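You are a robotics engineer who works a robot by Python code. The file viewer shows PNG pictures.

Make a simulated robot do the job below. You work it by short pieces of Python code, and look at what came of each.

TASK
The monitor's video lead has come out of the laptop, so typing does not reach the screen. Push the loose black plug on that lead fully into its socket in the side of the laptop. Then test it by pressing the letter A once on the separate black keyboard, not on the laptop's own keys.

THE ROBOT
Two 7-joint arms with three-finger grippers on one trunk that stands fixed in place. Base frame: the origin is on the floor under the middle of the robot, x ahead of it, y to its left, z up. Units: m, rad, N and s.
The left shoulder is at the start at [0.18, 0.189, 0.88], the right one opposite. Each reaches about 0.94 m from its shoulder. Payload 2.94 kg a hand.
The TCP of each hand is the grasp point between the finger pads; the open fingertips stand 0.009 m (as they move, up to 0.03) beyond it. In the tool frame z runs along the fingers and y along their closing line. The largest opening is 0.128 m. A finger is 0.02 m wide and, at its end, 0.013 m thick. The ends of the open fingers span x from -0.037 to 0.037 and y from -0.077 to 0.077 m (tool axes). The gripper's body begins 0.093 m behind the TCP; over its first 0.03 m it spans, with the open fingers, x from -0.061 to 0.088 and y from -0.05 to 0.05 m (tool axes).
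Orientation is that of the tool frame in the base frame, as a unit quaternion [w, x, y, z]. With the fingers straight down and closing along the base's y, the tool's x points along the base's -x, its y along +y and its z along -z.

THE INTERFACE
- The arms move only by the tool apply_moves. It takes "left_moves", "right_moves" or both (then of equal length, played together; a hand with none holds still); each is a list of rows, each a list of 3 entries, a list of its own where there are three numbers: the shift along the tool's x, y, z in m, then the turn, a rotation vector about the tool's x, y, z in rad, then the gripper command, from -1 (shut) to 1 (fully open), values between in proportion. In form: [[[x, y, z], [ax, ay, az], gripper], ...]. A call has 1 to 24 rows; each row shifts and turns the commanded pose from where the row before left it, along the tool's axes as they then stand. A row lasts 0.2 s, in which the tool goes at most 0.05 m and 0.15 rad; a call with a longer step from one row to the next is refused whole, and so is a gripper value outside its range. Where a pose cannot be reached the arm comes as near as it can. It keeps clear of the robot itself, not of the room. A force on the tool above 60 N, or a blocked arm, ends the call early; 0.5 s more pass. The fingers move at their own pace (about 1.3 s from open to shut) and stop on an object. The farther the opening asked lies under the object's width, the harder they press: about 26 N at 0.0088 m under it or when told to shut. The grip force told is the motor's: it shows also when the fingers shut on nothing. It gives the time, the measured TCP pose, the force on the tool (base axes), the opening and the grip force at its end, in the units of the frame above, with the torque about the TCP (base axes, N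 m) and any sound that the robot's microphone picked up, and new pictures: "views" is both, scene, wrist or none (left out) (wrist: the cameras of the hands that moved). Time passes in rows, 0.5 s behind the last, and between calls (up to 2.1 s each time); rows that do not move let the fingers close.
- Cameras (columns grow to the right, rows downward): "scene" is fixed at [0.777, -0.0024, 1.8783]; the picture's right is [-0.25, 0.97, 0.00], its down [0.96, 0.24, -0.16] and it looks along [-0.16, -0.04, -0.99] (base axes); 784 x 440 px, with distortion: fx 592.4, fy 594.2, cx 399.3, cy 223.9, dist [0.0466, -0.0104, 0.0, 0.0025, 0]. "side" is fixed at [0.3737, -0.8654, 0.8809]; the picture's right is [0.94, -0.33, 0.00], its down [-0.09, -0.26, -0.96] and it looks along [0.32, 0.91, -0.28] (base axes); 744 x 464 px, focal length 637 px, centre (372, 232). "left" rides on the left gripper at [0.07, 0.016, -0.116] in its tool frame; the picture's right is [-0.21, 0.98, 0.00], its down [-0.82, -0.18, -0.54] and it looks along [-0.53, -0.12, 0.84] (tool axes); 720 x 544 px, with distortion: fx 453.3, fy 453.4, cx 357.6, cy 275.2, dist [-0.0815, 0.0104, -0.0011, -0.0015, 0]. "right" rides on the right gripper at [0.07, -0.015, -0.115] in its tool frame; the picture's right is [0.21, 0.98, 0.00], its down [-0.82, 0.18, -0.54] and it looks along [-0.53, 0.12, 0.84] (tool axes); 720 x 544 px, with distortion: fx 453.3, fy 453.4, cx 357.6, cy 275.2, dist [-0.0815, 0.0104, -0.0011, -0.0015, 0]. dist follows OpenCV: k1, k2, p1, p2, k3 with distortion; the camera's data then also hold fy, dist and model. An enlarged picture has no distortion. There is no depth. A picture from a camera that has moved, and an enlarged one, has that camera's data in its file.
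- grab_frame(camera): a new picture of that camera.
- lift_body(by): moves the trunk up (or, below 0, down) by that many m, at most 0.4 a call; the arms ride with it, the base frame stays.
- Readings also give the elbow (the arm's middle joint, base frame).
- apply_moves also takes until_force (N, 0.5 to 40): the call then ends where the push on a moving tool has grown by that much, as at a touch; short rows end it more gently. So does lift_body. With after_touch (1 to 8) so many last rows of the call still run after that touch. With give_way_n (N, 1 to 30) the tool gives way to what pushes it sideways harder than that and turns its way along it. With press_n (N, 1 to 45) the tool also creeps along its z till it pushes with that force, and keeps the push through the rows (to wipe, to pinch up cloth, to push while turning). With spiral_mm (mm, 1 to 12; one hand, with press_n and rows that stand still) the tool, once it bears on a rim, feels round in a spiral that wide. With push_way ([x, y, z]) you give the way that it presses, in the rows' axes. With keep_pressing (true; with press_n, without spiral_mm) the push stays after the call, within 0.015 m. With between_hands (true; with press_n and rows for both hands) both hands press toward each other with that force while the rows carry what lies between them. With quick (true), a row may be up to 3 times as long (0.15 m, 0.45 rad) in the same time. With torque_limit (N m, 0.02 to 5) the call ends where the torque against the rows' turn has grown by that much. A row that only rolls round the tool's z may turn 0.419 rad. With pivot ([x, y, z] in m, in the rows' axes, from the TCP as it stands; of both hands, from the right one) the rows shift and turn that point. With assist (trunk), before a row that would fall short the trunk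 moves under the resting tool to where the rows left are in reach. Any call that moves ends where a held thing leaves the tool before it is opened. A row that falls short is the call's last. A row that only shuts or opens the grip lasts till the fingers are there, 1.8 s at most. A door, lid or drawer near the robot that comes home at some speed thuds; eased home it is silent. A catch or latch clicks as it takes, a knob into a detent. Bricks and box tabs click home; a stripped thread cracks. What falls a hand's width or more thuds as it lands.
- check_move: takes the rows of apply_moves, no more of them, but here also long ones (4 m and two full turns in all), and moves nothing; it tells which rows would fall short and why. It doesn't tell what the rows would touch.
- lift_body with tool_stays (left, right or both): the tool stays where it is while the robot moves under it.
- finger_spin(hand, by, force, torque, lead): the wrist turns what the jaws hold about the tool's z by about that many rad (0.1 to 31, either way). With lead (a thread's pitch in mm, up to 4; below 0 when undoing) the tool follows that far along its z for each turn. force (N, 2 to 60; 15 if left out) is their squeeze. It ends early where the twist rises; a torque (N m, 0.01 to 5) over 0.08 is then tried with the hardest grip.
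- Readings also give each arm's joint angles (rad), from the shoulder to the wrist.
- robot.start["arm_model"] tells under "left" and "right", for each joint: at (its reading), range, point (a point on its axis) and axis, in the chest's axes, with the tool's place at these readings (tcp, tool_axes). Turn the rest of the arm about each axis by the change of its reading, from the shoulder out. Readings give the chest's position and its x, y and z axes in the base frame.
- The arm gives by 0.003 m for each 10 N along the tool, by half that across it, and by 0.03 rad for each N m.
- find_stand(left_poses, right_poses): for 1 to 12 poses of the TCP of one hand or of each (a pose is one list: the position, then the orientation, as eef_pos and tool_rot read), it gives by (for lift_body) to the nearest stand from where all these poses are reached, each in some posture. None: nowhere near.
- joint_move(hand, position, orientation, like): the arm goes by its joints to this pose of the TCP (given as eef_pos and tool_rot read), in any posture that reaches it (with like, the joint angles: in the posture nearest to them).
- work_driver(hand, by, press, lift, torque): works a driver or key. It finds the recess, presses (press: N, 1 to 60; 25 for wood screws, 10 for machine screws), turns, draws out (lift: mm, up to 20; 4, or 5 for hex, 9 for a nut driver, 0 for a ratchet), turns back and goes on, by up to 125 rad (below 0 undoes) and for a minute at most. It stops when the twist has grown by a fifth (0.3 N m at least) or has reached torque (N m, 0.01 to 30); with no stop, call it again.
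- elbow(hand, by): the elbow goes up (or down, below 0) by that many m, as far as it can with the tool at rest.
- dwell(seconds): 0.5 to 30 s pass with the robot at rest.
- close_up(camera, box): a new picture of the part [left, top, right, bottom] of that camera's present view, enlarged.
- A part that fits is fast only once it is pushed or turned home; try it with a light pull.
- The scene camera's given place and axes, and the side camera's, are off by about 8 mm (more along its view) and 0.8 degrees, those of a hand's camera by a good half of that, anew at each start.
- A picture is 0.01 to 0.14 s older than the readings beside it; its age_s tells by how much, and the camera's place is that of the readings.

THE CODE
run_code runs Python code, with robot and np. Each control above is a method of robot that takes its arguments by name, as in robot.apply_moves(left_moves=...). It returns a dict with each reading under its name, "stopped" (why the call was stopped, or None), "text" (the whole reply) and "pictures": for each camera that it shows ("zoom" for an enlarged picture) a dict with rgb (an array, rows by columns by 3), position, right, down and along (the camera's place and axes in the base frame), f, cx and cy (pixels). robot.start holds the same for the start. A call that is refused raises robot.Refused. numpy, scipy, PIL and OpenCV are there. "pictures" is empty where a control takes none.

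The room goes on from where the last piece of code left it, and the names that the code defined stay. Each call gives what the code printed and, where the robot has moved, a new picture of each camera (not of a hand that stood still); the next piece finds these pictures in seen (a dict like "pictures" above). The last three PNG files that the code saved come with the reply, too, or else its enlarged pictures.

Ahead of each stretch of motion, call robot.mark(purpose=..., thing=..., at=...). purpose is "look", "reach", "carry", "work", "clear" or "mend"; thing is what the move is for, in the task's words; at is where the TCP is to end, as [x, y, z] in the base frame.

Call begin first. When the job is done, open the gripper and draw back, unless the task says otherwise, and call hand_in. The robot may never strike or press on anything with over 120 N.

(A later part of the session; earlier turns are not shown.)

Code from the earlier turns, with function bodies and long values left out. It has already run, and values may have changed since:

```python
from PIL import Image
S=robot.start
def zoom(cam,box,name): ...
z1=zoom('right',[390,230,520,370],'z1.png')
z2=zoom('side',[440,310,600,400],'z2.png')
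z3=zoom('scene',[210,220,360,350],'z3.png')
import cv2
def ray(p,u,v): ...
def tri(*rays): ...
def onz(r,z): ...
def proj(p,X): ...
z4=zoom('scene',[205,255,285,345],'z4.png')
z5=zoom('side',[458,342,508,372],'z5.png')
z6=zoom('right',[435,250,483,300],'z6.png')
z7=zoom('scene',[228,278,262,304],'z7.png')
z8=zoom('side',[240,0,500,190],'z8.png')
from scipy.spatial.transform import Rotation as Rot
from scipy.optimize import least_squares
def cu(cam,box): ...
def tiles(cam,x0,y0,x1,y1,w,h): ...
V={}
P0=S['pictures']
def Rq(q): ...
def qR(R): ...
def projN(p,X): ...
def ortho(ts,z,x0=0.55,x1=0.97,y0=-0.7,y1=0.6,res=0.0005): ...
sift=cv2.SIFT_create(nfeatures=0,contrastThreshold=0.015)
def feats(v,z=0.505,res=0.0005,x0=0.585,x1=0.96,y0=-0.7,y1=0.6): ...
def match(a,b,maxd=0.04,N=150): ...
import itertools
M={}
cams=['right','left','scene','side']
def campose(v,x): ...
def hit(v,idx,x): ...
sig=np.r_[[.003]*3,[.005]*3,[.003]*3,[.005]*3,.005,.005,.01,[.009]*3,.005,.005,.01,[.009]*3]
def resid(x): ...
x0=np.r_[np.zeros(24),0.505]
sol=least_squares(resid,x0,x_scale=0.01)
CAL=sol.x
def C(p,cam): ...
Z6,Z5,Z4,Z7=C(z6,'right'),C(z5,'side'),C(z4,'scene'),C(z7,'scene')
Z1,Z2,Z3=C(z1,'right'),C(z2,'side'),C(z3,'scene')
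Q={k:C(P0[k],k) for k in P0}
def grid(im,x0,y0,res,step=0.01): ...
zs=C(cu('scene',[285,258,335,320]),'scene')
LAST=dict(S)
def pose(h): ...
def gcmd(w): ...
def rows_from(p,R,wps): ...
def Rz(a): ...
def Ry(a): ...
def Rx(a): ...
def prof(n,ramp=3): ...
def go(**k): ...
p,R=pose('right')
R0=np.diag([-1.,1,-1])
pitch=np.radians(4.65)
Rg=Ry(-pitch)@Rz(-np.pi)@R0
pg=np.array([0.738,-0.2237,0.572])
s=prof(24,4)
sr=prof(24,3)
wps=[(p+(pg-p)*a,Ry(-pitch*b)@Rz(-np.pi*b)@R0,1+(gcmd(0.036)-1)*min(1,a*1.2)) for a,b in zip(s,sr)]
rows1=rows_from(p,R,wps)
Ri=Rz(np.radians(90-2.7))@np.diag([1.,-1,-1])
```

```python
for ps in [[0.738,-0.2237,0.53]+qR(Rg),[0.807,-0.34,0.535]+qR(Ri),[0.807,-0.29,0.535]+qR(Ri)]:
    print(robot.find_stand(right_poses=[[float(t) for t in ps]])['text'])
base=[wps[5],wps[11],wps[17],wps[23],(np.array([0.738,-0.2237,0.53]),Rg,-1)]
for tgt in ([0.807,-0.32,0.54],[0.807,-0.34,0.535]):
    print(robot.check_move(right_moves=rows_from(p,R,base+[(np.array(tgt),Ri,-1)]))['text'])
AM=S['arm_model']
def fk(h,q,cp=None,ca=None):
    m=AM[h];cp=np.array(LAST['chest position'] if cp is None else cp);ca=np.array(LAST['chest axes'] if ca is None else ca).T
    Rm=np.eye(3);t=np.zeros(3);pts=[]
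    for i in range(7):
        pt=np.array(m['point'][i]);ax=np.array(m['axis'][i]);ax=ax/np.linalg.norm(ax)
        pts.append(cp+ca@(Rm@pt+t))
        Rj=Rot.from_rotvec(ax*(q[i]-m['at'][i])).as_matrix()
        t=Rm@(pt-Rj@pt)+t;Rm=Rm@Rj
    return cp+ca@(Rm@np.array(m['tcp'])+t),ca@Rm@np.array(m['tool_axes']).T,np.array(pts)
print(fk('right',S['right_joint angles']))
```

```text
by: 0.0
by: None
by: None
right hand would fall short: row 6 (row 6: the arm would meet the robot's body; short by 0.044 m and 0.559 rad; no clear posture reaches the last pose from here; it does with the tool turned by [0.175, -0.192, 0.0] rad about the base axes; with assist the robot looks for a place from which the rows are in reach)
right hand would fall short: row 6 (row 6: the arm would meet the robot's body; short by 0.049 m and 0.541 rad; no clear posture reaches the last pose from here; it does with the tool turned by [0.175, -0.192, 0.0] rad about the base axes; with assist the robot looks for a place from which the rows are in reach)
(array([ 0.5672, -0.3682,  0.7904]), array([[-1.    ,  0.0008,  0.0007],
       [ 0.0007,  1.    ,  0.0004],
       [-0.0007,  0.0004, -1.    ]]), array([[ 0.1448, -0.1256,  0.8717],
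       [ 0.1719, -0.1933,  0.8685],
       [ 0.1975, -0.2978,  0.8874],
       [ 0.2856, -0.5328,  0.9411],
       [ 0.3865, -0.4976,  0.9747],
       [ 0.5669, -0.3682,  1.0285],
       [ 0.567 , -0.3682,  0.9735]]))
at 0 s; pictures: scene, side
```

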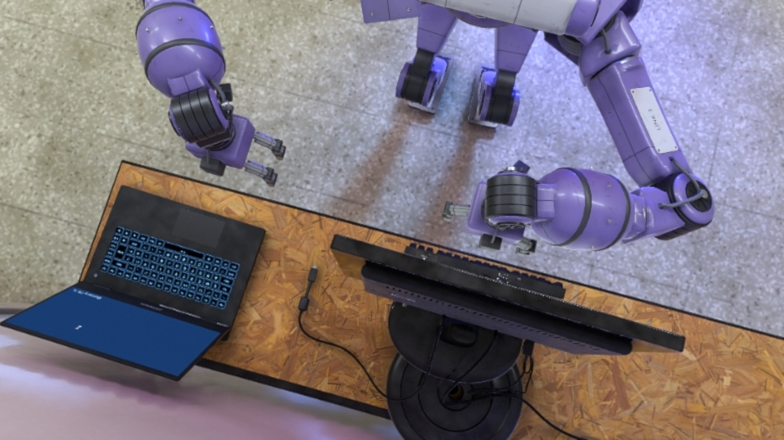

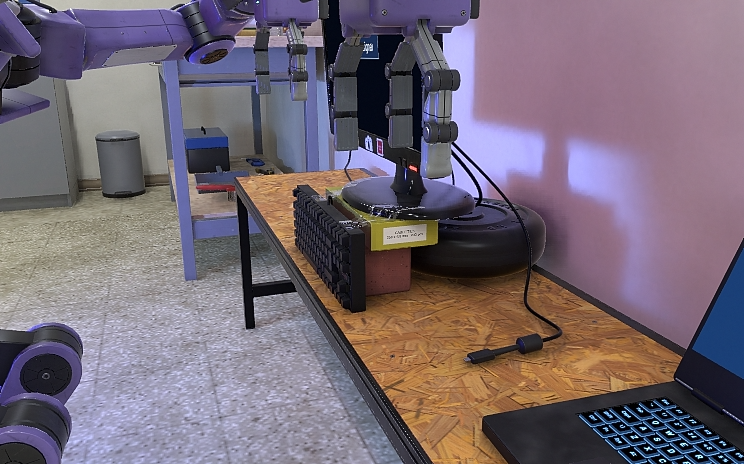

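```python
def fs(P_,R_,h='right'):
    return robot.find_stand(**{h+'_poses':[[float(t) for t in list(P_)+qR(R_)]]})['by']
for flip in (0,1):
    for tilt in (-30,-20,-10,0,10,15,20,30,40,50):
        R_=Rz(np.radians(-2.7))@Rx(np.radians(-tilt))@Rz(np.radians(90+180*flip))@np.diag([1.,-1,-1])
        tipc=np.array([0.807,-0.34,0.507])
        print(flip,tilt,R_[:,2],fs(tipc-0.028*R_[:,2],R_))
for x in (0.76,0.77,0.78,0.79,0.80): print(x,fs([x,-0.34,0.535],Ri))
def ik(h,P_,R_,q0,w=0.001):
    rng=np.array(AM[h]['range'])
    def f(q):
        a,b,_=fk(h,q);return np.r_[a-P_,0.3*Rot.from_matrix(b@R_.T).as_rotvec(),w*(q-q0)]
    s=least_squares(f,np.clip(q0,rng[:,0]+1e-3,rng[:,1]-1e-3),bounds=(rng[:,0],rng[:,1]));return s.x,np.linalg.norm(s.fun[:6])
q=np.array(S['right_joint angles'])
for P_,R_,g in base+[(np.array([0.807,-0.34,0.535]),Ri,0)]:
    q,e=ik('right',P_,R_,q);print(q,e,fk('right',q)[2][3])
```

```text
0 -30 [ 0.0236  0.4994 -0.866 ] None
0 -20 [ 0.0161  0.3416 -0.9397] None
0 -10 [ 0.0082  0.1735 -0.9848] None
0 0 [ 0.  0. -1.] None
0 10 [-0.0082 -0.1735 -0.9848] None
0 15 [-0.0122 -0.2585 -0.9659] None
0 20 [-0.0161 -0.3416 -0.9397] None
0 30 [-0.0236 -0.4994 -0.866 ] None
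0 40 [-0.0303 -0.6421 -0.766 ] None
0 50 [-0.0361 -0.7652 -0.6428] None
1 -30 [ 0.0236  0.4994 -0.866 ] None
1 -20 [ 0.0161  0.3416 -0.9397] None
1 -10 [ 0.0082  0.1735 -0.9848] None
1 0 [ 0.  0. -1.] None
1 10 [-0.0082 -0.1735 -0.9848] None
1 15 [-0.0122 -0.2585 -0.9659] None
1 20 [-0.0161 -0.3416 -0.9397] None
1 30 [-0.0236 -0.4994 -0.866 ] None
1 40 [-0.0303 -0.6421 -0.766 ] None
1 50 [-0.0361 -0.7652 -0.6428] None
0.76 0.0
0.77 0.0
0.78 0.0
0.79 0.0
0.8 None
[ 1.5118  1.6329 -0.3848  1.8826 -1.4663  1.8278 -1.7309] 5.133606086918944e-06 [ 0.3327 -0.521   0.888 ]
[ 1.5655  1.4161 -0.4901  1.8093 -1.6684  1.8099 -0.8413] 4.608360100405079e-06 [ 0.3818 -0.4906  0.8317]
[ 1.5801  1.1981 -0.5381  1.6735 -1.8773  1.7857 -0.0088] 3.964746698360292e-06 [ 0.4202 -0.446   0.7771]
[ 1.5807  1.0247 -0.5318  1.5314 -2.0487  1.7615  0.6484] 2.977099776169341e-06 [ 0.4418 -0.4025  0.7371]
[ 1.5327  1.0003 -0.5553  1.4999 -2.0879  1.6877  0.6316] 3.845269232412801e-07 [ 0.4347 -0.3999  0.7203]
[ 1.7603  1.017  -0.6962  0.9205 -1.9789  1.6037 -1.3133] 1.7943015894152606e-05 [ 0.4722 -0.3821  0.7745]
at 0 s; pictures: scene, side
```

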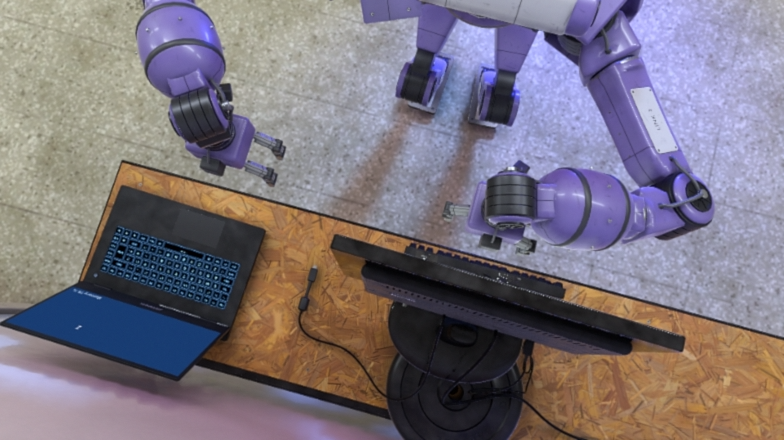

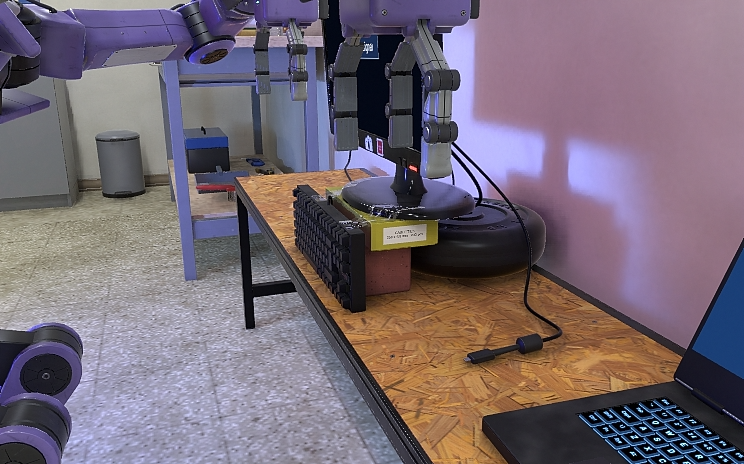

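```python
def cm(w,h='right'):
    p_,R_=pose(h)
    return robot.check_move(**{h+'_moves':rows_from(p_,R_,w)})
D=np.diag([1.,-1,-1])
for x in (0.77,0.78,0.79,0.80,0.807,0.83):
    print(x,cm(base+[(np.array([0.76,-0.3,0.55]),Ri,-1),(np.array([x,-0.34,0.535]),Ri,-1)])['text'])
for yaw in (0,-90,180):
    print(yaw,[fs([x,-0.34,0.535],Rz(np.radians(yaw))@D) for x in (0.78,0.79,0.80,0.81)])
for z in (0.52,0.56,0.6,0.65,0.7):
    print(z,[fs([x,-0.34,z],Ri) for x in (0.79,0.80,0.81,0.82)])
for y in (-0.2,-0.25,-0.3):
    print(y,[fs([x,y,0.535],Ri) for x in (0.79,0.80,0.81,0.82)])
```

```text
0.77 every row is in reach
0.78 every row is in reach
0.79 right hand would fall short: row 7 (row 7: the arm would meet the robot's body; short by 0.026 m and 0.0 rad; another posture of the arm reaches the last pose; with assist the robot looks for a place from which the rows are in reach)
0.8 right hand would fall short: row 7 (row 7: the arm would meet the robot's body; short by 0.039 m and 0.0 rad; no clear posture reaches the last pose from here; it does with the tool turned by [0.175, -0.192, 0.0] rad about the base axes; with assist the robot looks for a place from which the rows are in reach)
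0.807 right hand would fall short: row 7 (row 7: the arm would meet the robot's body; short by 0.051 m and 0.0 rad; no clear posture reaches the last pose from here; it does with the tool turned by [0.175, -0.192, 0.0] rad about the base axes; with assist the robot looks for a place from which the rows are in reach)
0.83 right hand would fall short: row 7 (row 7: the arm would meet the robot's body; short by 0.078 m and 0.0 rad; no clear posture reaches the last pose from here; it does with the tool turned by [0.175, -0.192, 0.0] rad about the base axes; with assist the robot looks for a place from which the rows are in reach)
0 [0.0, None, None, None]
-90 [0.0, 0.0, None, None]
180 [0.0, 0.0, None, None]
0.52 [0.0, None, None, None]
0.56 [None, None, None, None]
0.6 [None, None, None, None]
0.65 [None, None, None, None]
0.7 [None, None, None, None]
-0.2 [None, None, None, None]
-0.25 [0.0, None, None, None]
-0.3 [0.0, None, None, None]
at 0 s; pictures: scene, side
```

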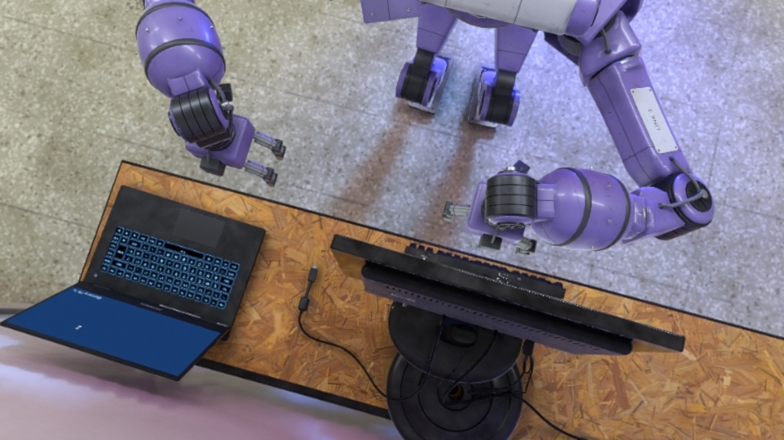

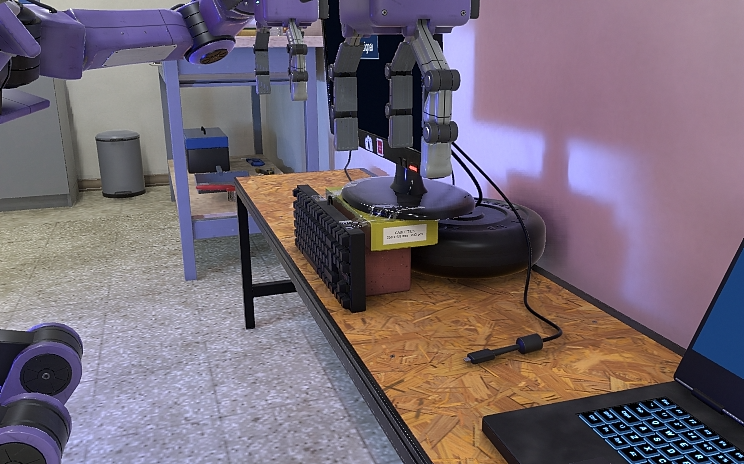

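```python
import time
t0=time.time()
def xmax(y,z,R_,lo=0.70,hi=0.90,n=6,h='right'):
    # wrist centre given
    f=lambda x: fs(np.array([x,y,z])+0.238*R_[:,2],R_,h)
    b=f(lo)
    if b is None: return None
    for i in range(n):
        m=(lo+hi)/2;r=f(m)
        if r is None: hi=m
        else: lo=m;b=r
    return round(lo,3),b
for y in (-0.15,-0.25,-0.30,-0.34,-0.38,-0.45,-0.55):
    print(y,[xmax(y,z,Ri) for z in (0.70,0.77,0.85)],time.time()-t0)
    if time.time()-t0>100: break
```

```text
-0.15 [(0.788, 0.0), (0.775, 0.0), (0.775, 0.1)] 2.4477345943450928
-0.25 [(0.803, 0.0), (0.791, 0.0), (0.791, 0.1)] 4.795032978057861
-0.3 [(0.806, 0.0), (0.794, 0.0), (0.784, 0.1)] 7.172236919403076
-0.34 [(0.8, 0.0), (0.794, 0.0), (0.778, 0.1)] 9.757620573043823
-0.38 [(0.788, 0.0), (0.791, 0.0), (0.769, 0.0)] 12.110453605651855
-0.45 [(0.762, 0.0), (0.775, 0.0), (0.762, 0.0)] 14.501071691513062
-0.55 [(0.709, 0.0), (0.725, 0.0), (0.734, 0.0)] 16.853108406066895
at 0 s; pictures: scene, side
```

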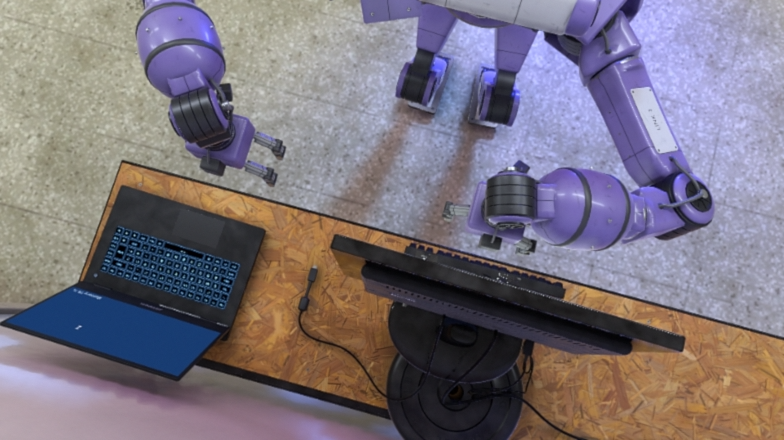

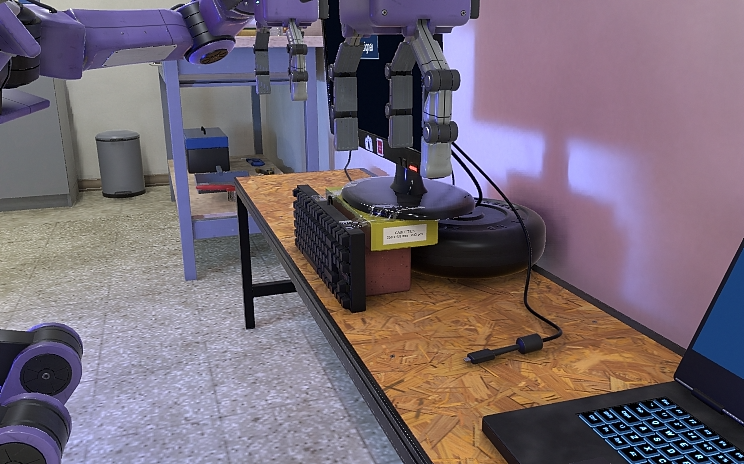

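```python
import re
def probe(pre,y,z,R_,x0=0.70,x1=0.88):
    n=24-len(pre);xs=np.linspace(x0,x1,n)
    r=cm(pre+[(np.array([x,y,z])+0.238*R_[:,2],R_,-1) for x in xs])
    m=re.search(r'\(row (\d+): ([^;]*)',r['text'])
    return (round(xs[max(0,int(m.group(1))-len(pre)-2)],3),m.group(2)) if m else r['text']
for y in (-0.25,-0.34,-0.45,-0.55):
    for z in (0.65,0.70,0.77,0.85,1.0):
        print(y,z,probe([],y,z,R0),probe(base,y,z,Ri))
r=cm(base+[(np.array([0.807,-0.34,0.535]),Ri,-1)]);print({k:v for k,v in r.items() if k!='pictures'})
```

```text
-0.25 0.65 (np.float64(0.77), "the arm would meet the robot's body") (np.float64(0.79), "the arm would meet the robot's body")
-0.25 0.7 (np.float64(0.763), "the arm would meet the robot's body") (np.float64(0.78), "the arm would meet the robot's body")
-0.25 0.77 (np.float64(0.739), "the arm would meet the robot's body") (np.float64(0.76), "the arm would meet the robot's body")
-0.25 0.85 (np.float64(0.716), "the arm would meet the robot's body") (np.float64(0.72), "the arm would meet the robot's body")
-0.25 1.0 (np.float64(0.7), "the arm would meet the robot's body") (np.float64(0.7), "the arm would meet the robot's body")
-0.34 0.65 (np.float64(0.778), "the arm would meet the robot's body") (np.float64(0.79), "the arm would meet the robot's body")
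-0.34 0.7 (np.float64(0.778), "the arm would meet the robot's body") (np.float64(0.79), "the arm would meet the robot's body")
-0.34 0.77 (np.float64(0.763), "the arm would meet the robot's body") (np.float64(0.78), "the arm would meet the robot's body")
-0.34 0.85 (np.float64(0.739), "the arm would meet the robot's body") (np.float64(0.74), "the arm would meet the robot's body")
-0.34 1.0 (np.float64(0.7), "the arm would meet the robot's body") (np.float64(0.7), "the arm would meet the robot's body")
-0.45 0.65 (np.float64(0.716), 'joint 7 at its end (1 is at the shoulder)') (np.float64(0.76), "the arm would meet the robot's body")
-0.45 0.7 (np.float64(0.731), 'joint 7 at its end (1 is at the shoulder)') (np.float64(0.78), "the arm would meet the robot's body")
-0.45 0.77 (np.float64(0.747), 'joint 7 at its end (1 is at the shoulder)') (np.float64(0.77), "the arm would meet the robot's body")
-0.45 0.85 (np.float64(0.739), "the arm would meet the robot's body") (np.float64(0.75), "the arm would meet the robot's body")
-0.45 1.0 (np.float64(0.7), "the arm would meet the robot's body") (np.float64(0.7), "the arm would meet the robot's body")
-0.55 0.65 (np.float64(0.7), 'joint 7 at its end (1 is at the shoulder)') (np.float64(0.73), "the arm would meet the robot's body")
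-0.55 0.7 (np.float64(0.7), 'joint 7 at its end (1 is at the shoulder)') (np.float64(0.74), "the arm would meet the robot's body")
-0.55 0.77 (np.float64(0.7), 'joint 7 at its end (1 is at the shoulder)') (np.float64(0.73), "the arm would meet the robot's body")
-0.55 0.85 (np.float64(0.7), 'joint 7 at its end (1 is at the shoulder)') (np.float64(0.72), "the arm would meet the robot's body")
-0.55 1.0 (np.float64(0.7), "the arm would meet the robot's body") (np.float64(0.7), "the arm would meet the robot's body")
{'stopped': None, 'text': "right hand would fall short: row 6 (row 6: the arm would meet the robot's body; short by 0.049 m and 0.541 rad; no clear posture reaches the last pose from here; it does with the tool turned by [0.175, -0.192, 0.0] rad about the base axes; with assist the robot looks for a place from which the rows are in reach)", 'right hand would fall short': "row 6 (row 6: the arm would meet the robot's body; short by 0.049 m and 0.541 rad; no clear posture reaches the last pose from here; it does with the tool turned by [0.175, -0.192, 0.0] rad about the base axes; with assist the robot looks for a place from which the rows are in reach)"}
at 0 s; pictures: scene, side
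```

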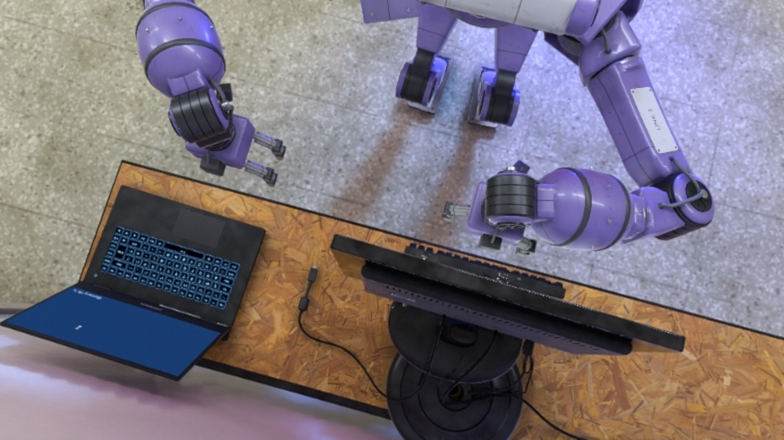

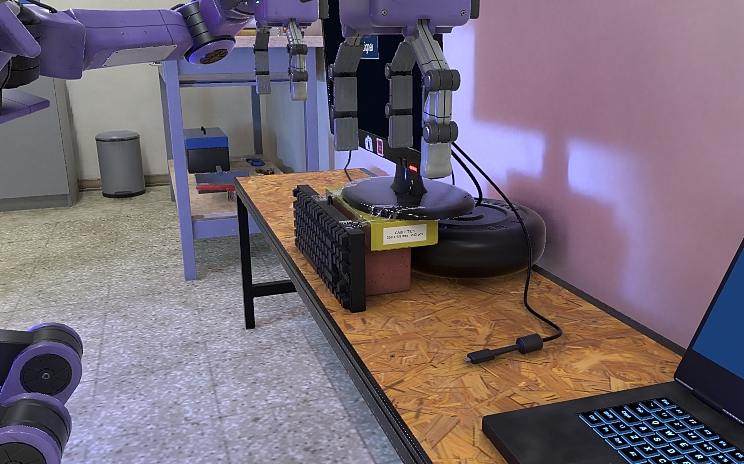

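```python
for lean in (0,10,30,60,90):
    R_=Ry(np.radians(-lean))@Ri
    print(lean,[xmax(-0.34,z,R_,lo=0.55,n=7) for z in (0.77,0.85,1.0)],[probe(base,-0.34,z,R_) for z in (0.77,0.85)])
print('left',[xmax(0.34,z,R0,lo=0.55,n=7,h='left') for z in (0.77,0.85,1.0)])
pl,Rl=pose('left')
print(cm([(pl+[0.01*i,0,0],Rl,1) for i in range(1,24)],'left')['text'])
print(cm([(pl+[0.01*i,0,-0.01*i],Rl,1) for i in range(1,24)],'left')['text'])
for yaw in range(0,360,30): print(yaw,xmax(-0.335,0.773,Rz(np.radians(yaw))@D,n=7))
```

```text
0 [(0.796, 0.0), (0.777, 0.1), (0.763, 0.2)] [(np.float64(0.78), "the arm would meet the robot's body"), (np.float64(0.74), "the arm would meet the robot's body")]
10 [(0.796, 0.0), (0.777, 0.1), (0.763, 0.2)] [(np.float64(0.78), "the arm would meet the robot's body"), (np.float64(0.75), "the arm would meet the robot's body")]
30 [(0.791, 0.0), (0.777, 0.1), (0.763, 0.2)] [(np.float64(0.77), "the arm would meet the robot's body"), (np.float64(0.73), "the arm would meet the robot's body")]
60 [(0.788, 0.0), (0.777, 0.1), (0.763, 0.2)] [(np.float64(0.76), "the arm would meet the robot's body"), (np.float64(0.72), "the arm would meet the robot's body")]
90 [(0.793, 0.0), (0.777, 0.1), (0.763, 0.2)] [(np.float64(0.7), "the arm would meet the robot's body"), (np.float64(0.7), "the arm would meet the robot's body")]
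left [(0.821, 0.0), (0.829, 0.0), (0.818, 0.0)]
left hand would fall short: row 6, 7, 8, 9, 10, 11, 12, 13, 14, 15, 16, 17, 18, 19, 20, 21, 22, 23 (row 6: the arm would meet the robot's body; short by 0.005 m and 0.0 rad; the last pose is in reach with the trunk moved by 0.05 m; with assist the robot looks for a place from which the rows are in reach)
every row is in reach
0 (0.788, 0.0)
30 (0.788, 0.0)
60 (0.795, 0.0)
90 (0.794, 0.0)
120 (0.788, 0.0)
150 (0.794, 0.0)
180 (0.795, 0.0)
210 (0.795, 0.0)
240 (0.794, 0.0)
270 (0.794, 0.0)
300 (0.783, 0.0)
330 (0.769, 0.0)
at 0 s; pictures: scene, side
```

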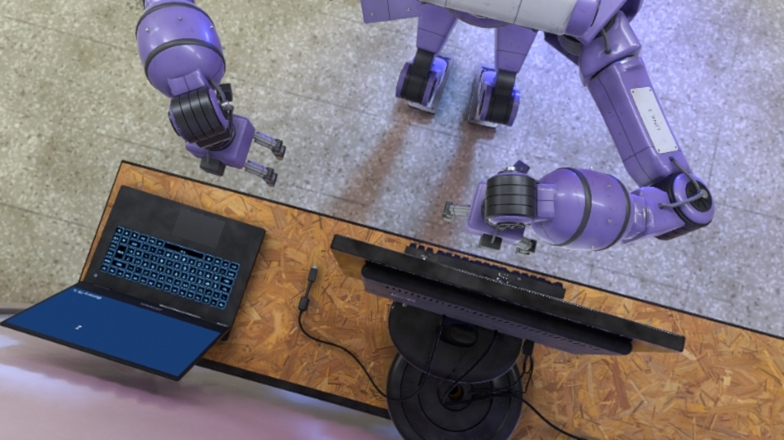

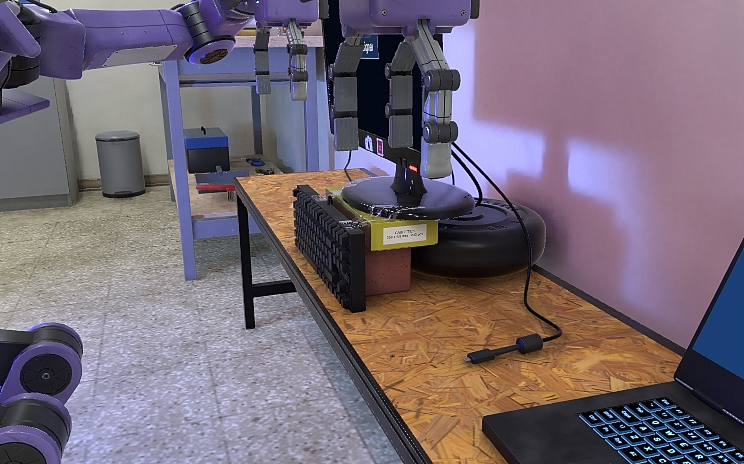

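```python
def xmax0(y,z,R_,lo=0.5,hi=0.86,n=8):
    f=lambda x: fs(np.array([x,y,z])+0.238*R_[:,2],R_)==0.0
    if not f(lo): return None
    for i in range(n):
        m=(lo+hi)/2
        if f(m): lo=m
        else: hi=m
    return lo
BP=[]
for y in (-0.1,-0.2,-0.28,-0.34,-0.42):
    for z in (0.68,0.73,0.77,0.82,0.88):
        x=xmax0(y,z,Ry(-0.17)@Ri);BP.append((x,y,z))
BP=np.array(BP,float);print(np.c_[BP,np.linalg.norm(BP-[0.172,-0.193,0.868],axis=1)])
def circle(W,cp=None,ca=None):
    out=[];q=np.array([1.76,1.0,-0.7,0.95])
    for q3s in (np.arange(-0.7,1.6,0.1),np.arange(-0.8,-2.3,-0.1)):
        v=np.array([1.76,1.0,1.0])
        for q3 in q3s:
            f=lambda v: fk('right',[v[0],v[1],q3,v[2],0,0,0],cp,ca)[2][5]-W
            s=least_squares(f,v);v=s.x
            if np.linalg.norm(s.fun)<1e-3: out.append([v[0],v[1],q3,v[2]])
    out=np.array(out)
    return out[np.argsort(out[:,2])] if len(out) else out
im=np.full((800,900,3),255,np.uint8)
def px(c): return np.c_[(c[:,0]-0.9)*500,800-(c[:,1]-0.2)*600].astype(np.int32)
for t in np.arange(1.0,2.7,0.2): cv2.putText(im,'%.1f'%t,(int((t-.9)*500),795),0,0.5,(0,0,0))
for t in np.arange(0.4,1.5,0.2): cv2.putText(im,'%.1f'%t,(0,int(800-(t-.2)*600)),0,0.5,(0,0,0))
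CI=[]
for W in BP:
    if np.linalg.norm(W-[0.172,-0.193,0.868])<0.663:
        c=circle(W);CI.append(c);cv2.polylines(im,[px(c)],False,(0,0,255),1)
cv2.polylines(im,[px(circle(np.array([0.807,-0.335,0.773])))],False,(255,0,0),2)
for W in [(0.785,-0.34,0.77),(0.795,-0.25,0.65),(0.765,-0.25,0.77),(0.745,-0.34,0.85)]: cv2.polylines(im,[px(circle(np.array(W)))],False,(0,180,0),1)
cv2.circle(im,tuple(int(t) for t in px(np.array([[2.131,1.183]]))[0]),5,(0,0,0),-1)
Image.fromarray(im).save('o1.png')
```

```text
[[ 0.7756 -0.1     0.68    0.639 ]
 [ 0.763  -0.1     0.73    0.614 ]
 [ 0.7475 -0.1     0.77    0.5911]
 [ 0.732  -0.1     0.82    0.5697]
 [ 0.5197 -0.1     0.88    0.3601]
 [ 0.7995 -0.2     0.68    0.6551]
 [ 0.7925 -0.2     0.73    0.6357]
 [ 0.7812 -0.2     0.77    0.6171]
 [ 0.7644 -0.2     0.82    0.5944]
 [ 0.7123 -0.2     0.88    0.5405]
 [ 0.8066 -0.28    0.68    0.6675]
 [ 0.8023 -0.28    0.73    0.6511]
 [ 0.7939 -0.28    0.77    0.6356]
 [ 0.777  -0.28    0.82    0.6131]
 [ 0.7461 -0.28    0.88    0.5808]
 [ 0.7953 -0.34    0.68    0.6674]
 [ 0.8023 -0.34    0.73    0.6618]
 [ 0.7967 -0.34    0.77    0.6492]
 [ 0.7827 -0.34    0.82    0.6299]
 [ 0.7545 -0.34    0.88    0.6009]
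 [ 0.77   -0.42    0.68    0.6667]
 [ 0.7841 -0.42    0.73    0.6672]
 [ 0.7883 -0.42    0.77    0.664 ]
 [ 0.777  -0.42    0.82    0.648 ]
 [ 0.7531 -0.42    0.88    0.624 ]]
at 0 s; pictures: scene, side, o1.png
```

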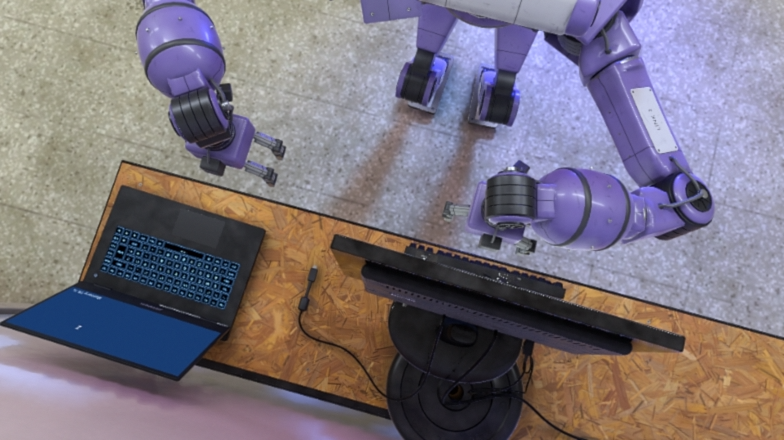

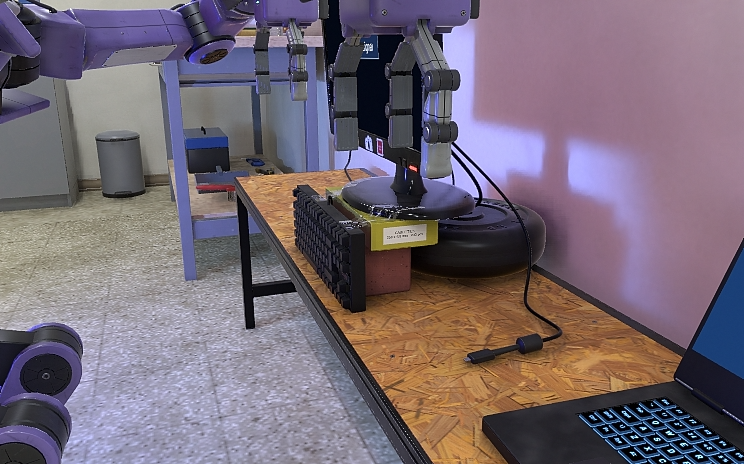

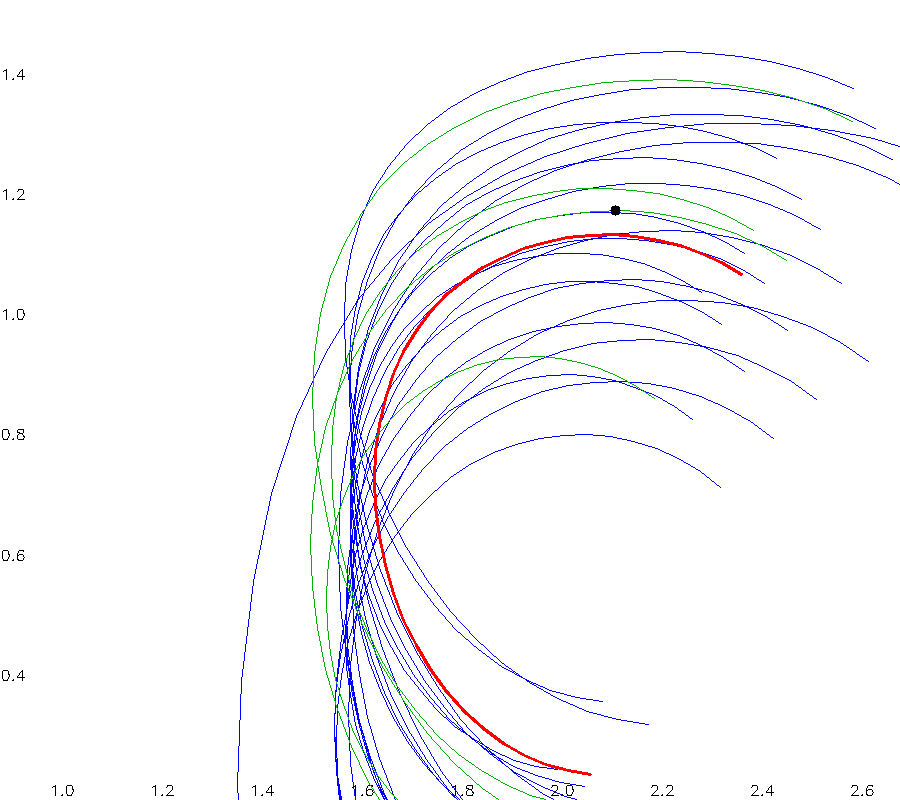

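```python
Rf=Ry(-0.5)@Ri
for y in (-0.1,-0.2,-0.34,-0.5):
    print(y,[(z,xmax(y,z,Rf,lo=0.5,n=9)) for z in (0.80,0.84,0.88,0.92,0.96,1.0,1.05,1.1,1.2,1.3)])
Rf=Ry(-1.57)@Ri
print([(z,xmax(0.25,z,Rf,lo=0.4,n=8,h='left')) for z in (1.0,1.05,1.1,1.15,1.2,1.25,1.3)])
```

```text
-0.1 [(0.8, (0.771, 0.1)), (0.84, (0.763, 0.1)), (0.88, (0.749, 0.1)), (0.92, (0.757, 0.2)), (0.96, (0.762, 0.2)), (1.0, (0.751, 0.2)), (1.05, (0.748, 0.3)), (1.1, (0.757, 0.3)), (1.2, (0.721, 0.4)), (1.3, (0.728, 0.4))]
-0.2 [(0.8, (0.783, 0.1)), (0.84, (0.781, 0.1)), (0.88, (0.773, 0.1)), (0.92, (0.764, 0.2)), (0.96, (0.773, 0.2)), (1.0, (0.771, 0.2)), (1.05, (0.755, 0.2)), (1.1, (0.763, 0.3)), (1.2, (0.746, 0.3)), (1.3, (0.734, 0.4))]
-0.34 [(0.8, (0.785, 0.0)), (0.84, (0.776, 0.1)), (0.88, (0.784, 0.1)), (0.92, (0.777, 0.1)), (0.96, (0.764, 0.1)), (1.0, (0.763, 0.2)), (1.05, (0.766, 0.2)), (1.1, (0.75, 0.2)), (1.2, (0.752, 0.3)), (1.3, (0.718, 0.4))]
-0.5 [(0.8, (0.761, 0.0)), (0.84, (0.758, 0.0)), (0.88, (0.746, 0.0)), (0.92, (0.73, 0.1)), (0.96, (0.733, 0.1)), (1.0, (0.73, 0.1)), (1.05, (0.709, 0.2)), (1.1, (0.71, 0.2)), (1.2, (0.694, 0.3)), (1.3, (0.678, 0.3))]
[(1.0, (0.834, 0.0)), (1.05, (0.822, 0.0)), (1.1, (0.802, 0.1)), (1.15, (0.793, 0.1)), (1.2, (0.779, 0.1)), (1.25, (0.769, 0.2)), (1.3, (0.761, 0.3))]
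at 0 s; pictures: scene, side
```

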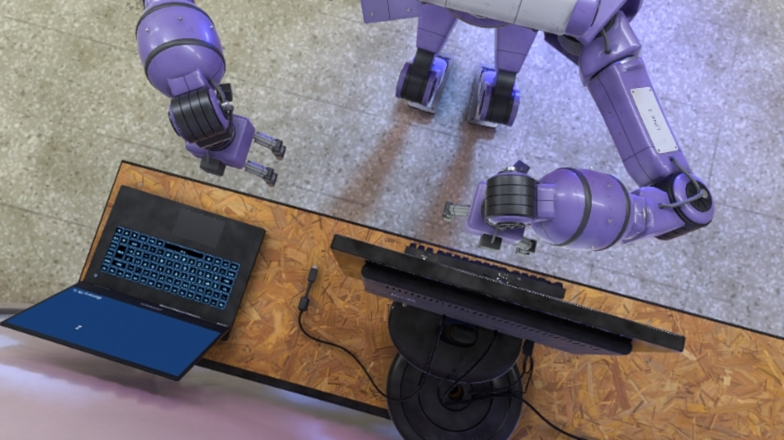

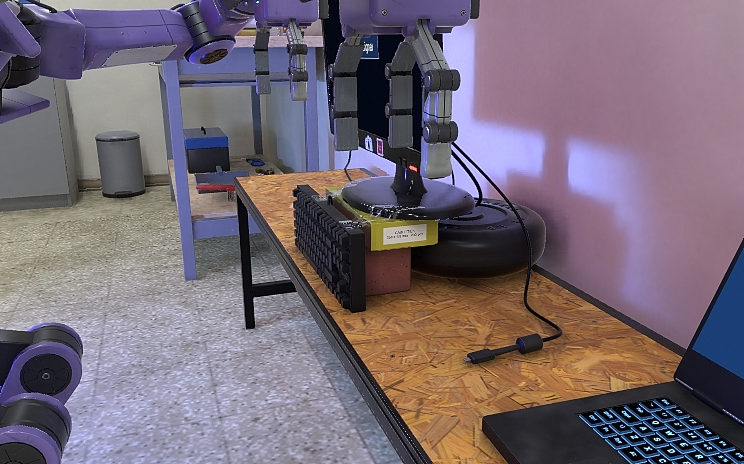

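```python
a=C(cu('scene',[110,10,330,200]),'scene')
b=C(cu('scene',[430,140,660,270]),'scene')
Image.fromarray(np.hstack([grid(ortho([a],1.028,0.36,0.68,-0.58,-0.26,0.0005),0.36,-0.58,0.0005,0.04),grid(ortho([b],1.045,0.40,0.72,0.02,0.34,0.0005),0.40,0.02,0.0005,0.04)[:640]][::1]) if False else grid(ortho([a],1.028,0.36,0.68,-0.58,-0.26,0.0005),0.36,-0.58,0.0005,0.02)).save('o1.png')
Image.fromarray(grid(ortho([b],1.045,0.46,0.72,0.02,0.38,0.0005),0.46,0.02,0.0005,0.02)).save('o2.png')
c=C(zoom('scene',[320,225,400,300],'c.png'),'scene')
```

```text
at 0 s; pictures: o1.png, o2.png, c.png
```

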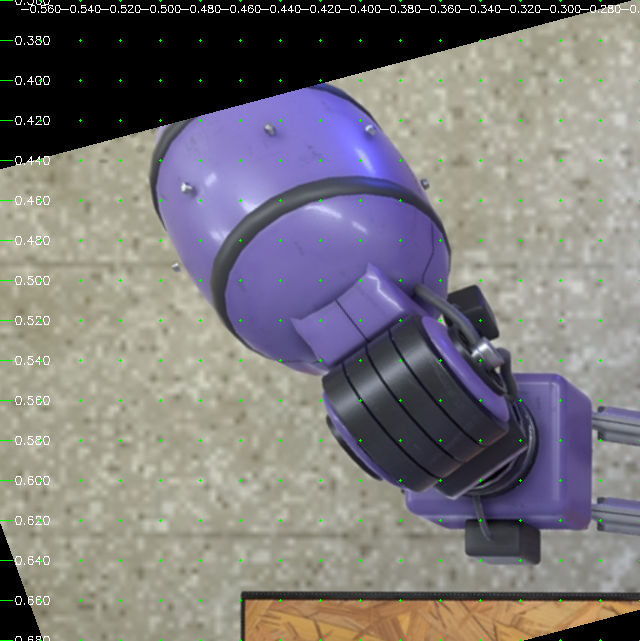

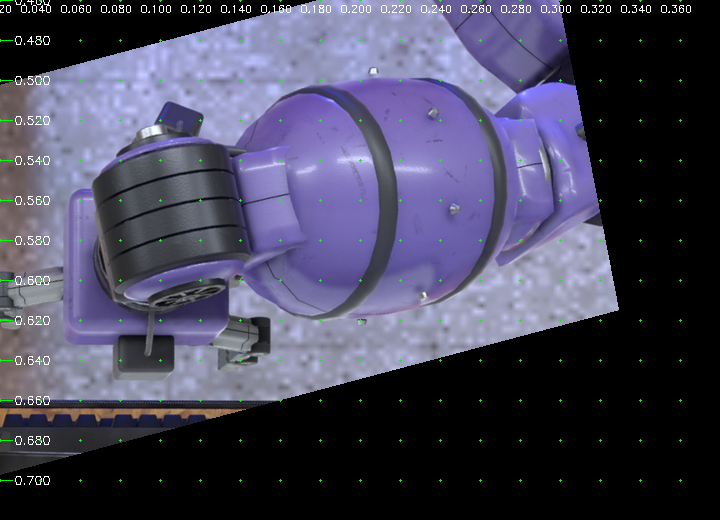

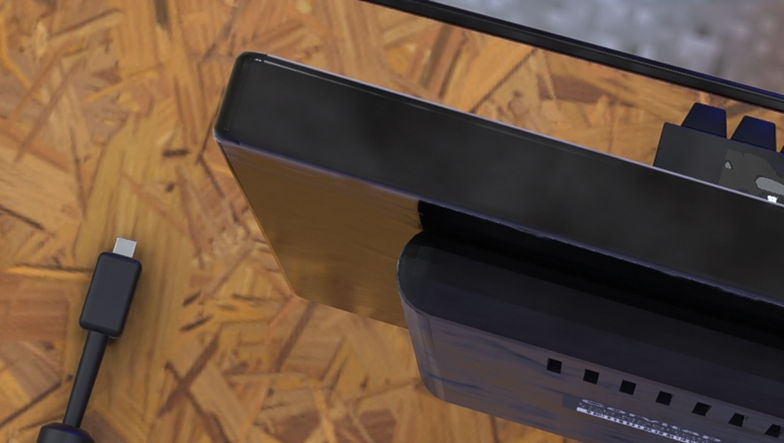

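```python
a=C(zoom('right',[615,410,720,544],'a.png'),'right')
Z8=C(z8,'side')
# vertical rear edge of monitor: scene gives its top and bottom corner rays, side gives its plane
o,d1=ray(Z8,549,90);_,d2=ray(Z8,551,125)
for uv in [(215,136),(297,296)]:
    oo,dd=ray(c,*uv)
    for z in (0.70,0.72,0.95,1.0,1.05): print(uv,onz((oo,dd),z))
for y in (-0.135,-0.125,-0.115): print(o+d1*(y-o[1])/d1[1])
print(onz(ray(c,240,52),1.0))
```

```text
(215, 136) [ 0.6752 -0.1743  0.7   ]
(215, 136) [ 0.6769 -0.1714  0.72  ]
(215, 136) [ 0.6963 -0.139   0.95  ]
(215, 136) [ 0.7005 -0.1319  1.    ]
(215, 136) [ 0.7047 -0.1249  1.05  ]
(297, 296) [ 0.7201 -0.1329  0.7   ]
(297, 296) [ 0.721  -0.1307  0.72  ]
(297, 296) [ 0.7316 -0.1063  0.95  ]
(297, 296) [ 0.734 -0.101  1.   ]
(297, 296) [ 0.7363 -0.0957  1.05  ]
[ 0.7086 -0.135   0.8877]
[ 0.7133 -0.125   0.8878]
[ 0.718  -0.115   0.8878]
[ 0.6783 -0.1317  1.    ]
at 0 s; pictures: a.png
```

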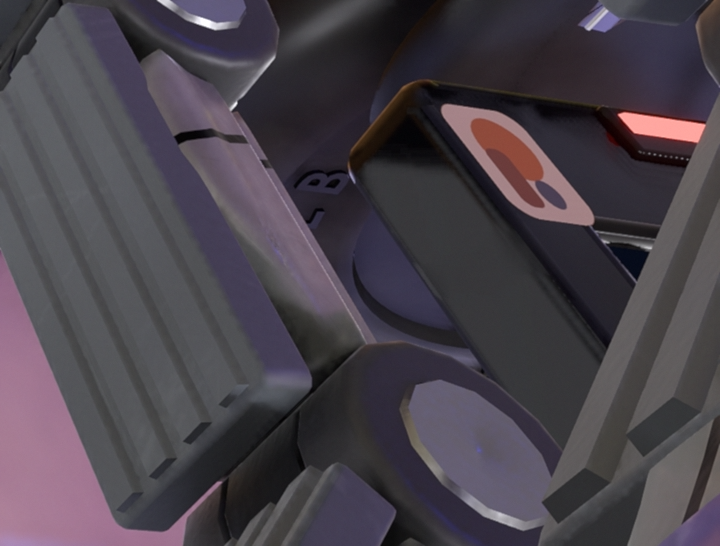

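```python
print(tri(ray(a,350,160),ray(c,297,296)))
for lean in (5,6,7):
    L=np.radians(lean)
    Rg=Ry(-pitch)@Rx(-L)@D
    Ri_=Rz(np.radians(87.3))@Rx(-L)@D
    G=np.array([0.736,-0.2237,0.5068])
    pg=G-0.027*Rg[:,2]+[0,0,0.035]
    wps=[(p+(pg-p)*a_,Ry(-pitch*b_)@Rx(-L*b_)@Rz(-np.pi*b_)@R0,1+(gcmd(0.036)-1)*min(1,a_*1.2)) for a_,b_ in zip(s,sr)]
    print(lean,Rg[:,2],'wrist',pg-0.238*Rg[:,2],cm(wps)['text'])
    bs=wps[3::4]+[(pg-[0,0,0.035],Rg,-1),(pg,Rg,-1)]
    print(cm(bs+[(np.array([0.808,-0.31,0.52])-0.027*Ri_[:,2],Ri_,-1),(np.array([0.807,-0.342,0.51])-0.027*Ri_[:,2],Ri_,-1)])['text'])
```

```text
(array([ 0.7205, -0.1308,  0.7172]), [0.00043754867804512407, 0.00043754867804516245])
5 [ 0.0808 -0.0872 -0.9929] wrist [ 0.7146 -0.2006  0.8049] every row is in reach
right hand would fall short: row 9 (row 9: the arm would meet the robot's body; short by 0.015 m and 0.192 rad; another posture of the arm reaches the last pose; with assist the robot looks for a place from which the rows are in reach)
6 [ 0.0806 -0.1045 -0.9912] wrist [ 0.7146 -0.196   0.8045] every row is in reach
every row is in reach
7 [ 0.0805 -0.1219 -0.9893] wrist [ 0.7147 -0.1914  0.804 ] every row is in reach
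every row is in reach
at 0 s; pictures: scene, side
```

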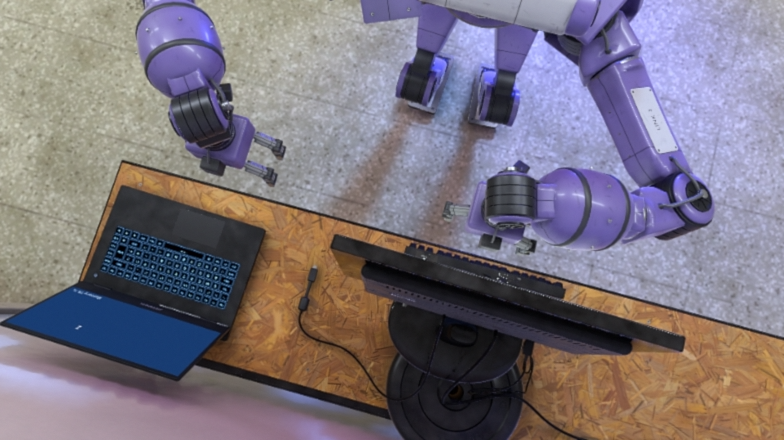

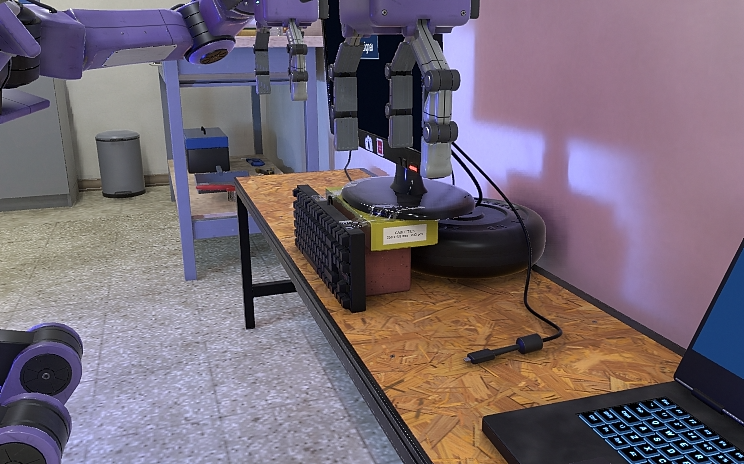

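```python
def prof2(n,r0,r1):
    v=np.minimum(1,np.minimum(np.arange(1,n+1)/r0,np.arange(n,0,-1)/r1));return np.cumsum(v)/v.sum()
L=np.radians(7);Rg=Ry(-pitch)@Rx(-L)@D
pg=G-0.027*Rg[:,2]+[0,-0.005,0.038]
s=prof2(24,5,3);sr=prof2(24,2,4)
wps=[(p+(pg-p)*a_,Ry(-pitch*a_)@Rx(-L*a_)@Rz(-np.pi*b_)@R0,1+(gcmd(0.034)-1)*min(1,a_*1.25)) for a_,b_ in zip(s,sr)]
print(cm(wps)['text'])
robot.mark(purpose='reach',thing='loose black plug',at=pg.tolist())
r=go(right_moves=rows_from(p,R,wps))
```

```text
every row is in reach
clock: 5.3
left_eef_pos: [0.5735, 0.1125, 0.8076]
left_tool_rot: [0.0, 0.0, 1.0, -0.001]
left_wrist_force: [0.8, 1.0, 0.5]
left_torque: [-0.03, 0.01, 0.0]
left_opening: 0.1276
left_gripper_force: 0.0
left_joint angles: [2.129, 1.183, -0.754, 1.993, -1.354, 2.011, -1.792]
left_elbow: [0.4782, 0.401, 0.8949]
right_eef_pos: [0.7327, -0.2271, 0.5713]
right_tool_rot: [0.063, 0.997, -0.001, 0.038]
right_wrist_force: [-0.8, 0.0, 0.9]
right_torque: [0.01, -0.01, 0.01]
right_opening: 0.0344
right_gripper_force: 0.1
right_joint angles: [1.669, 1.068, -0.712, 1.557, -2.049, 1.763, 0.73]
right_elbow: [0.452, -0.4035, 0.7598]
right joints allow a turn about the tool's z of: [2.443, -3.84]
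trunk travel left (down, up): [-0.096, 0.451]
chest position: [0.1307, 0.0, 0.8861]
chest axes: [[0.702, 0.0, -0.7122], [0.0, 1.0, 0.0], [0.7122, 0.0, 0.702]]
at 5 s; pictures: scene, right, side
```

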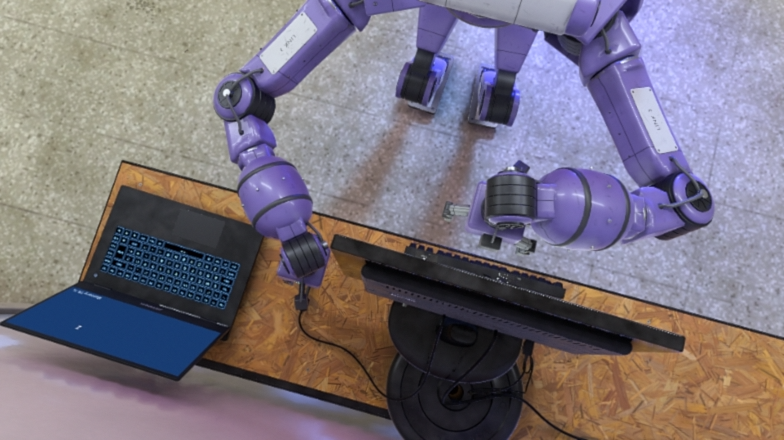

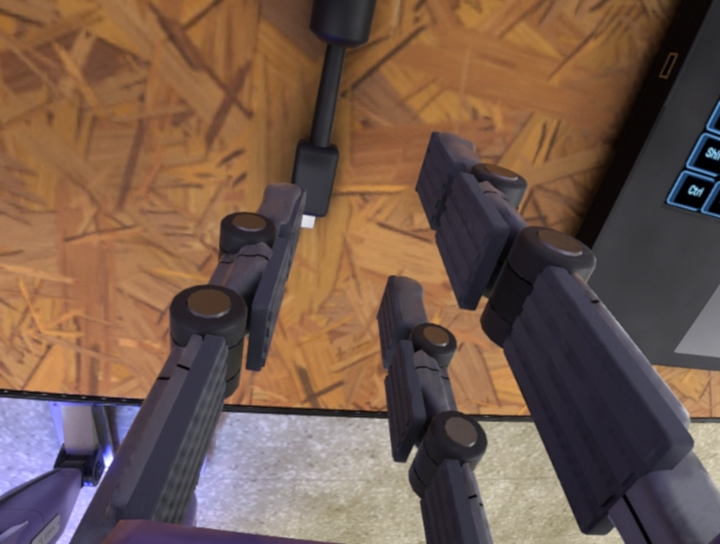

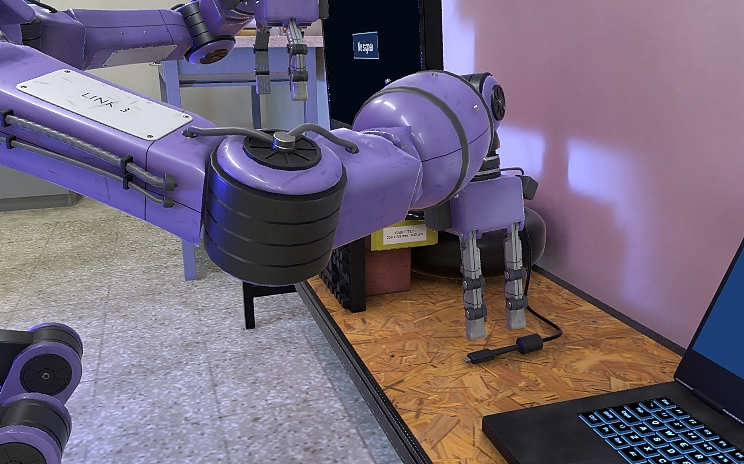

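```python
def addview(name,cam,box=(0,0,720,544),w=240,h=181,others=None,**kw):
    V[name]=dict(cam=cam,t=tiles(cam,*box,w,h),pos=np.array(LAST[cam+'_eef_pos']),q=np.array(LAST[cam+'_tool_rot']))
    feats(V[name],z=0.5003,**kw)
    for k in (others or [k for k in V if k!=name]):
        g=match(name,k)
        if g is not None: M[name,k]=g
addview('r1','right',(0,0,720,420))
sol=least_squares(resid,CAL,x_scale=0.01);CAL=sol.x
print(CAL[:24].reshape(4,6),CAL[24],np.std(sol.fun[24:])*0.4,'mm')
print(np.sqrt(np.diag(np.linalg.inv(sol.jac.T@sol.jac))))
s1=zoom('right',[640,40,700,90],'a.png')
s2=zoom('side',[450,300,560,372],'b.png')
s3=zoom('right',[250,110,470,330],'c.png')
for lean in (0,2,4):
    Ri_=Rz(np.radians(87.3))@Rx(-np.radians(lean))@D
    print(lean,cm([(np.array([0.76,-0.222,0.533]),Rg,-1),(np.array([0.76,-0.24,0.56]),Rg,-1),(np.array([0.809,-0.29,0.52])-0.027*Ri_[:,2],Ri_,-1),(np.array([0.808,-0.317,0.51])-0.027*Ri_[:,2],Ri_,-1)])['text'])
```

```text
r1 r0 624
r1 l0 510
r1 scene 526
r1 side 609
[[-0.0007  0.0026  0.0004 -0.0007  0.0091 -0.0035]
 [ 0.0062 -0.003   0.002   0.0084  0.0176 -0.0174]
 [ 0.0029 -0.0031 -0.0164 -0.0064 -0.0013 -0.0257]
 [ 0.0036 -0.0007 -0.0003 -0.0097 -0.0159  0.0031]] 0.493571698761279 0.19254228166675097 mm
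[0.0003 0.001  0.0016 0.0002 0.0009 0.0016 0.0005 0.0011 0.0017 0.0003
 0.001  0.0016 0.0009 0.0013 0.0019 0.0009 0.0007 0.0018 0.0012 0.0019
 0.0005 0.0001 0.0018 0.0005 0.0019]
0 every row is in reach
2 every row is in reach
4 every row is in reach
at 5 s; pictures: scene, side, a.png, b.png, c.png
```

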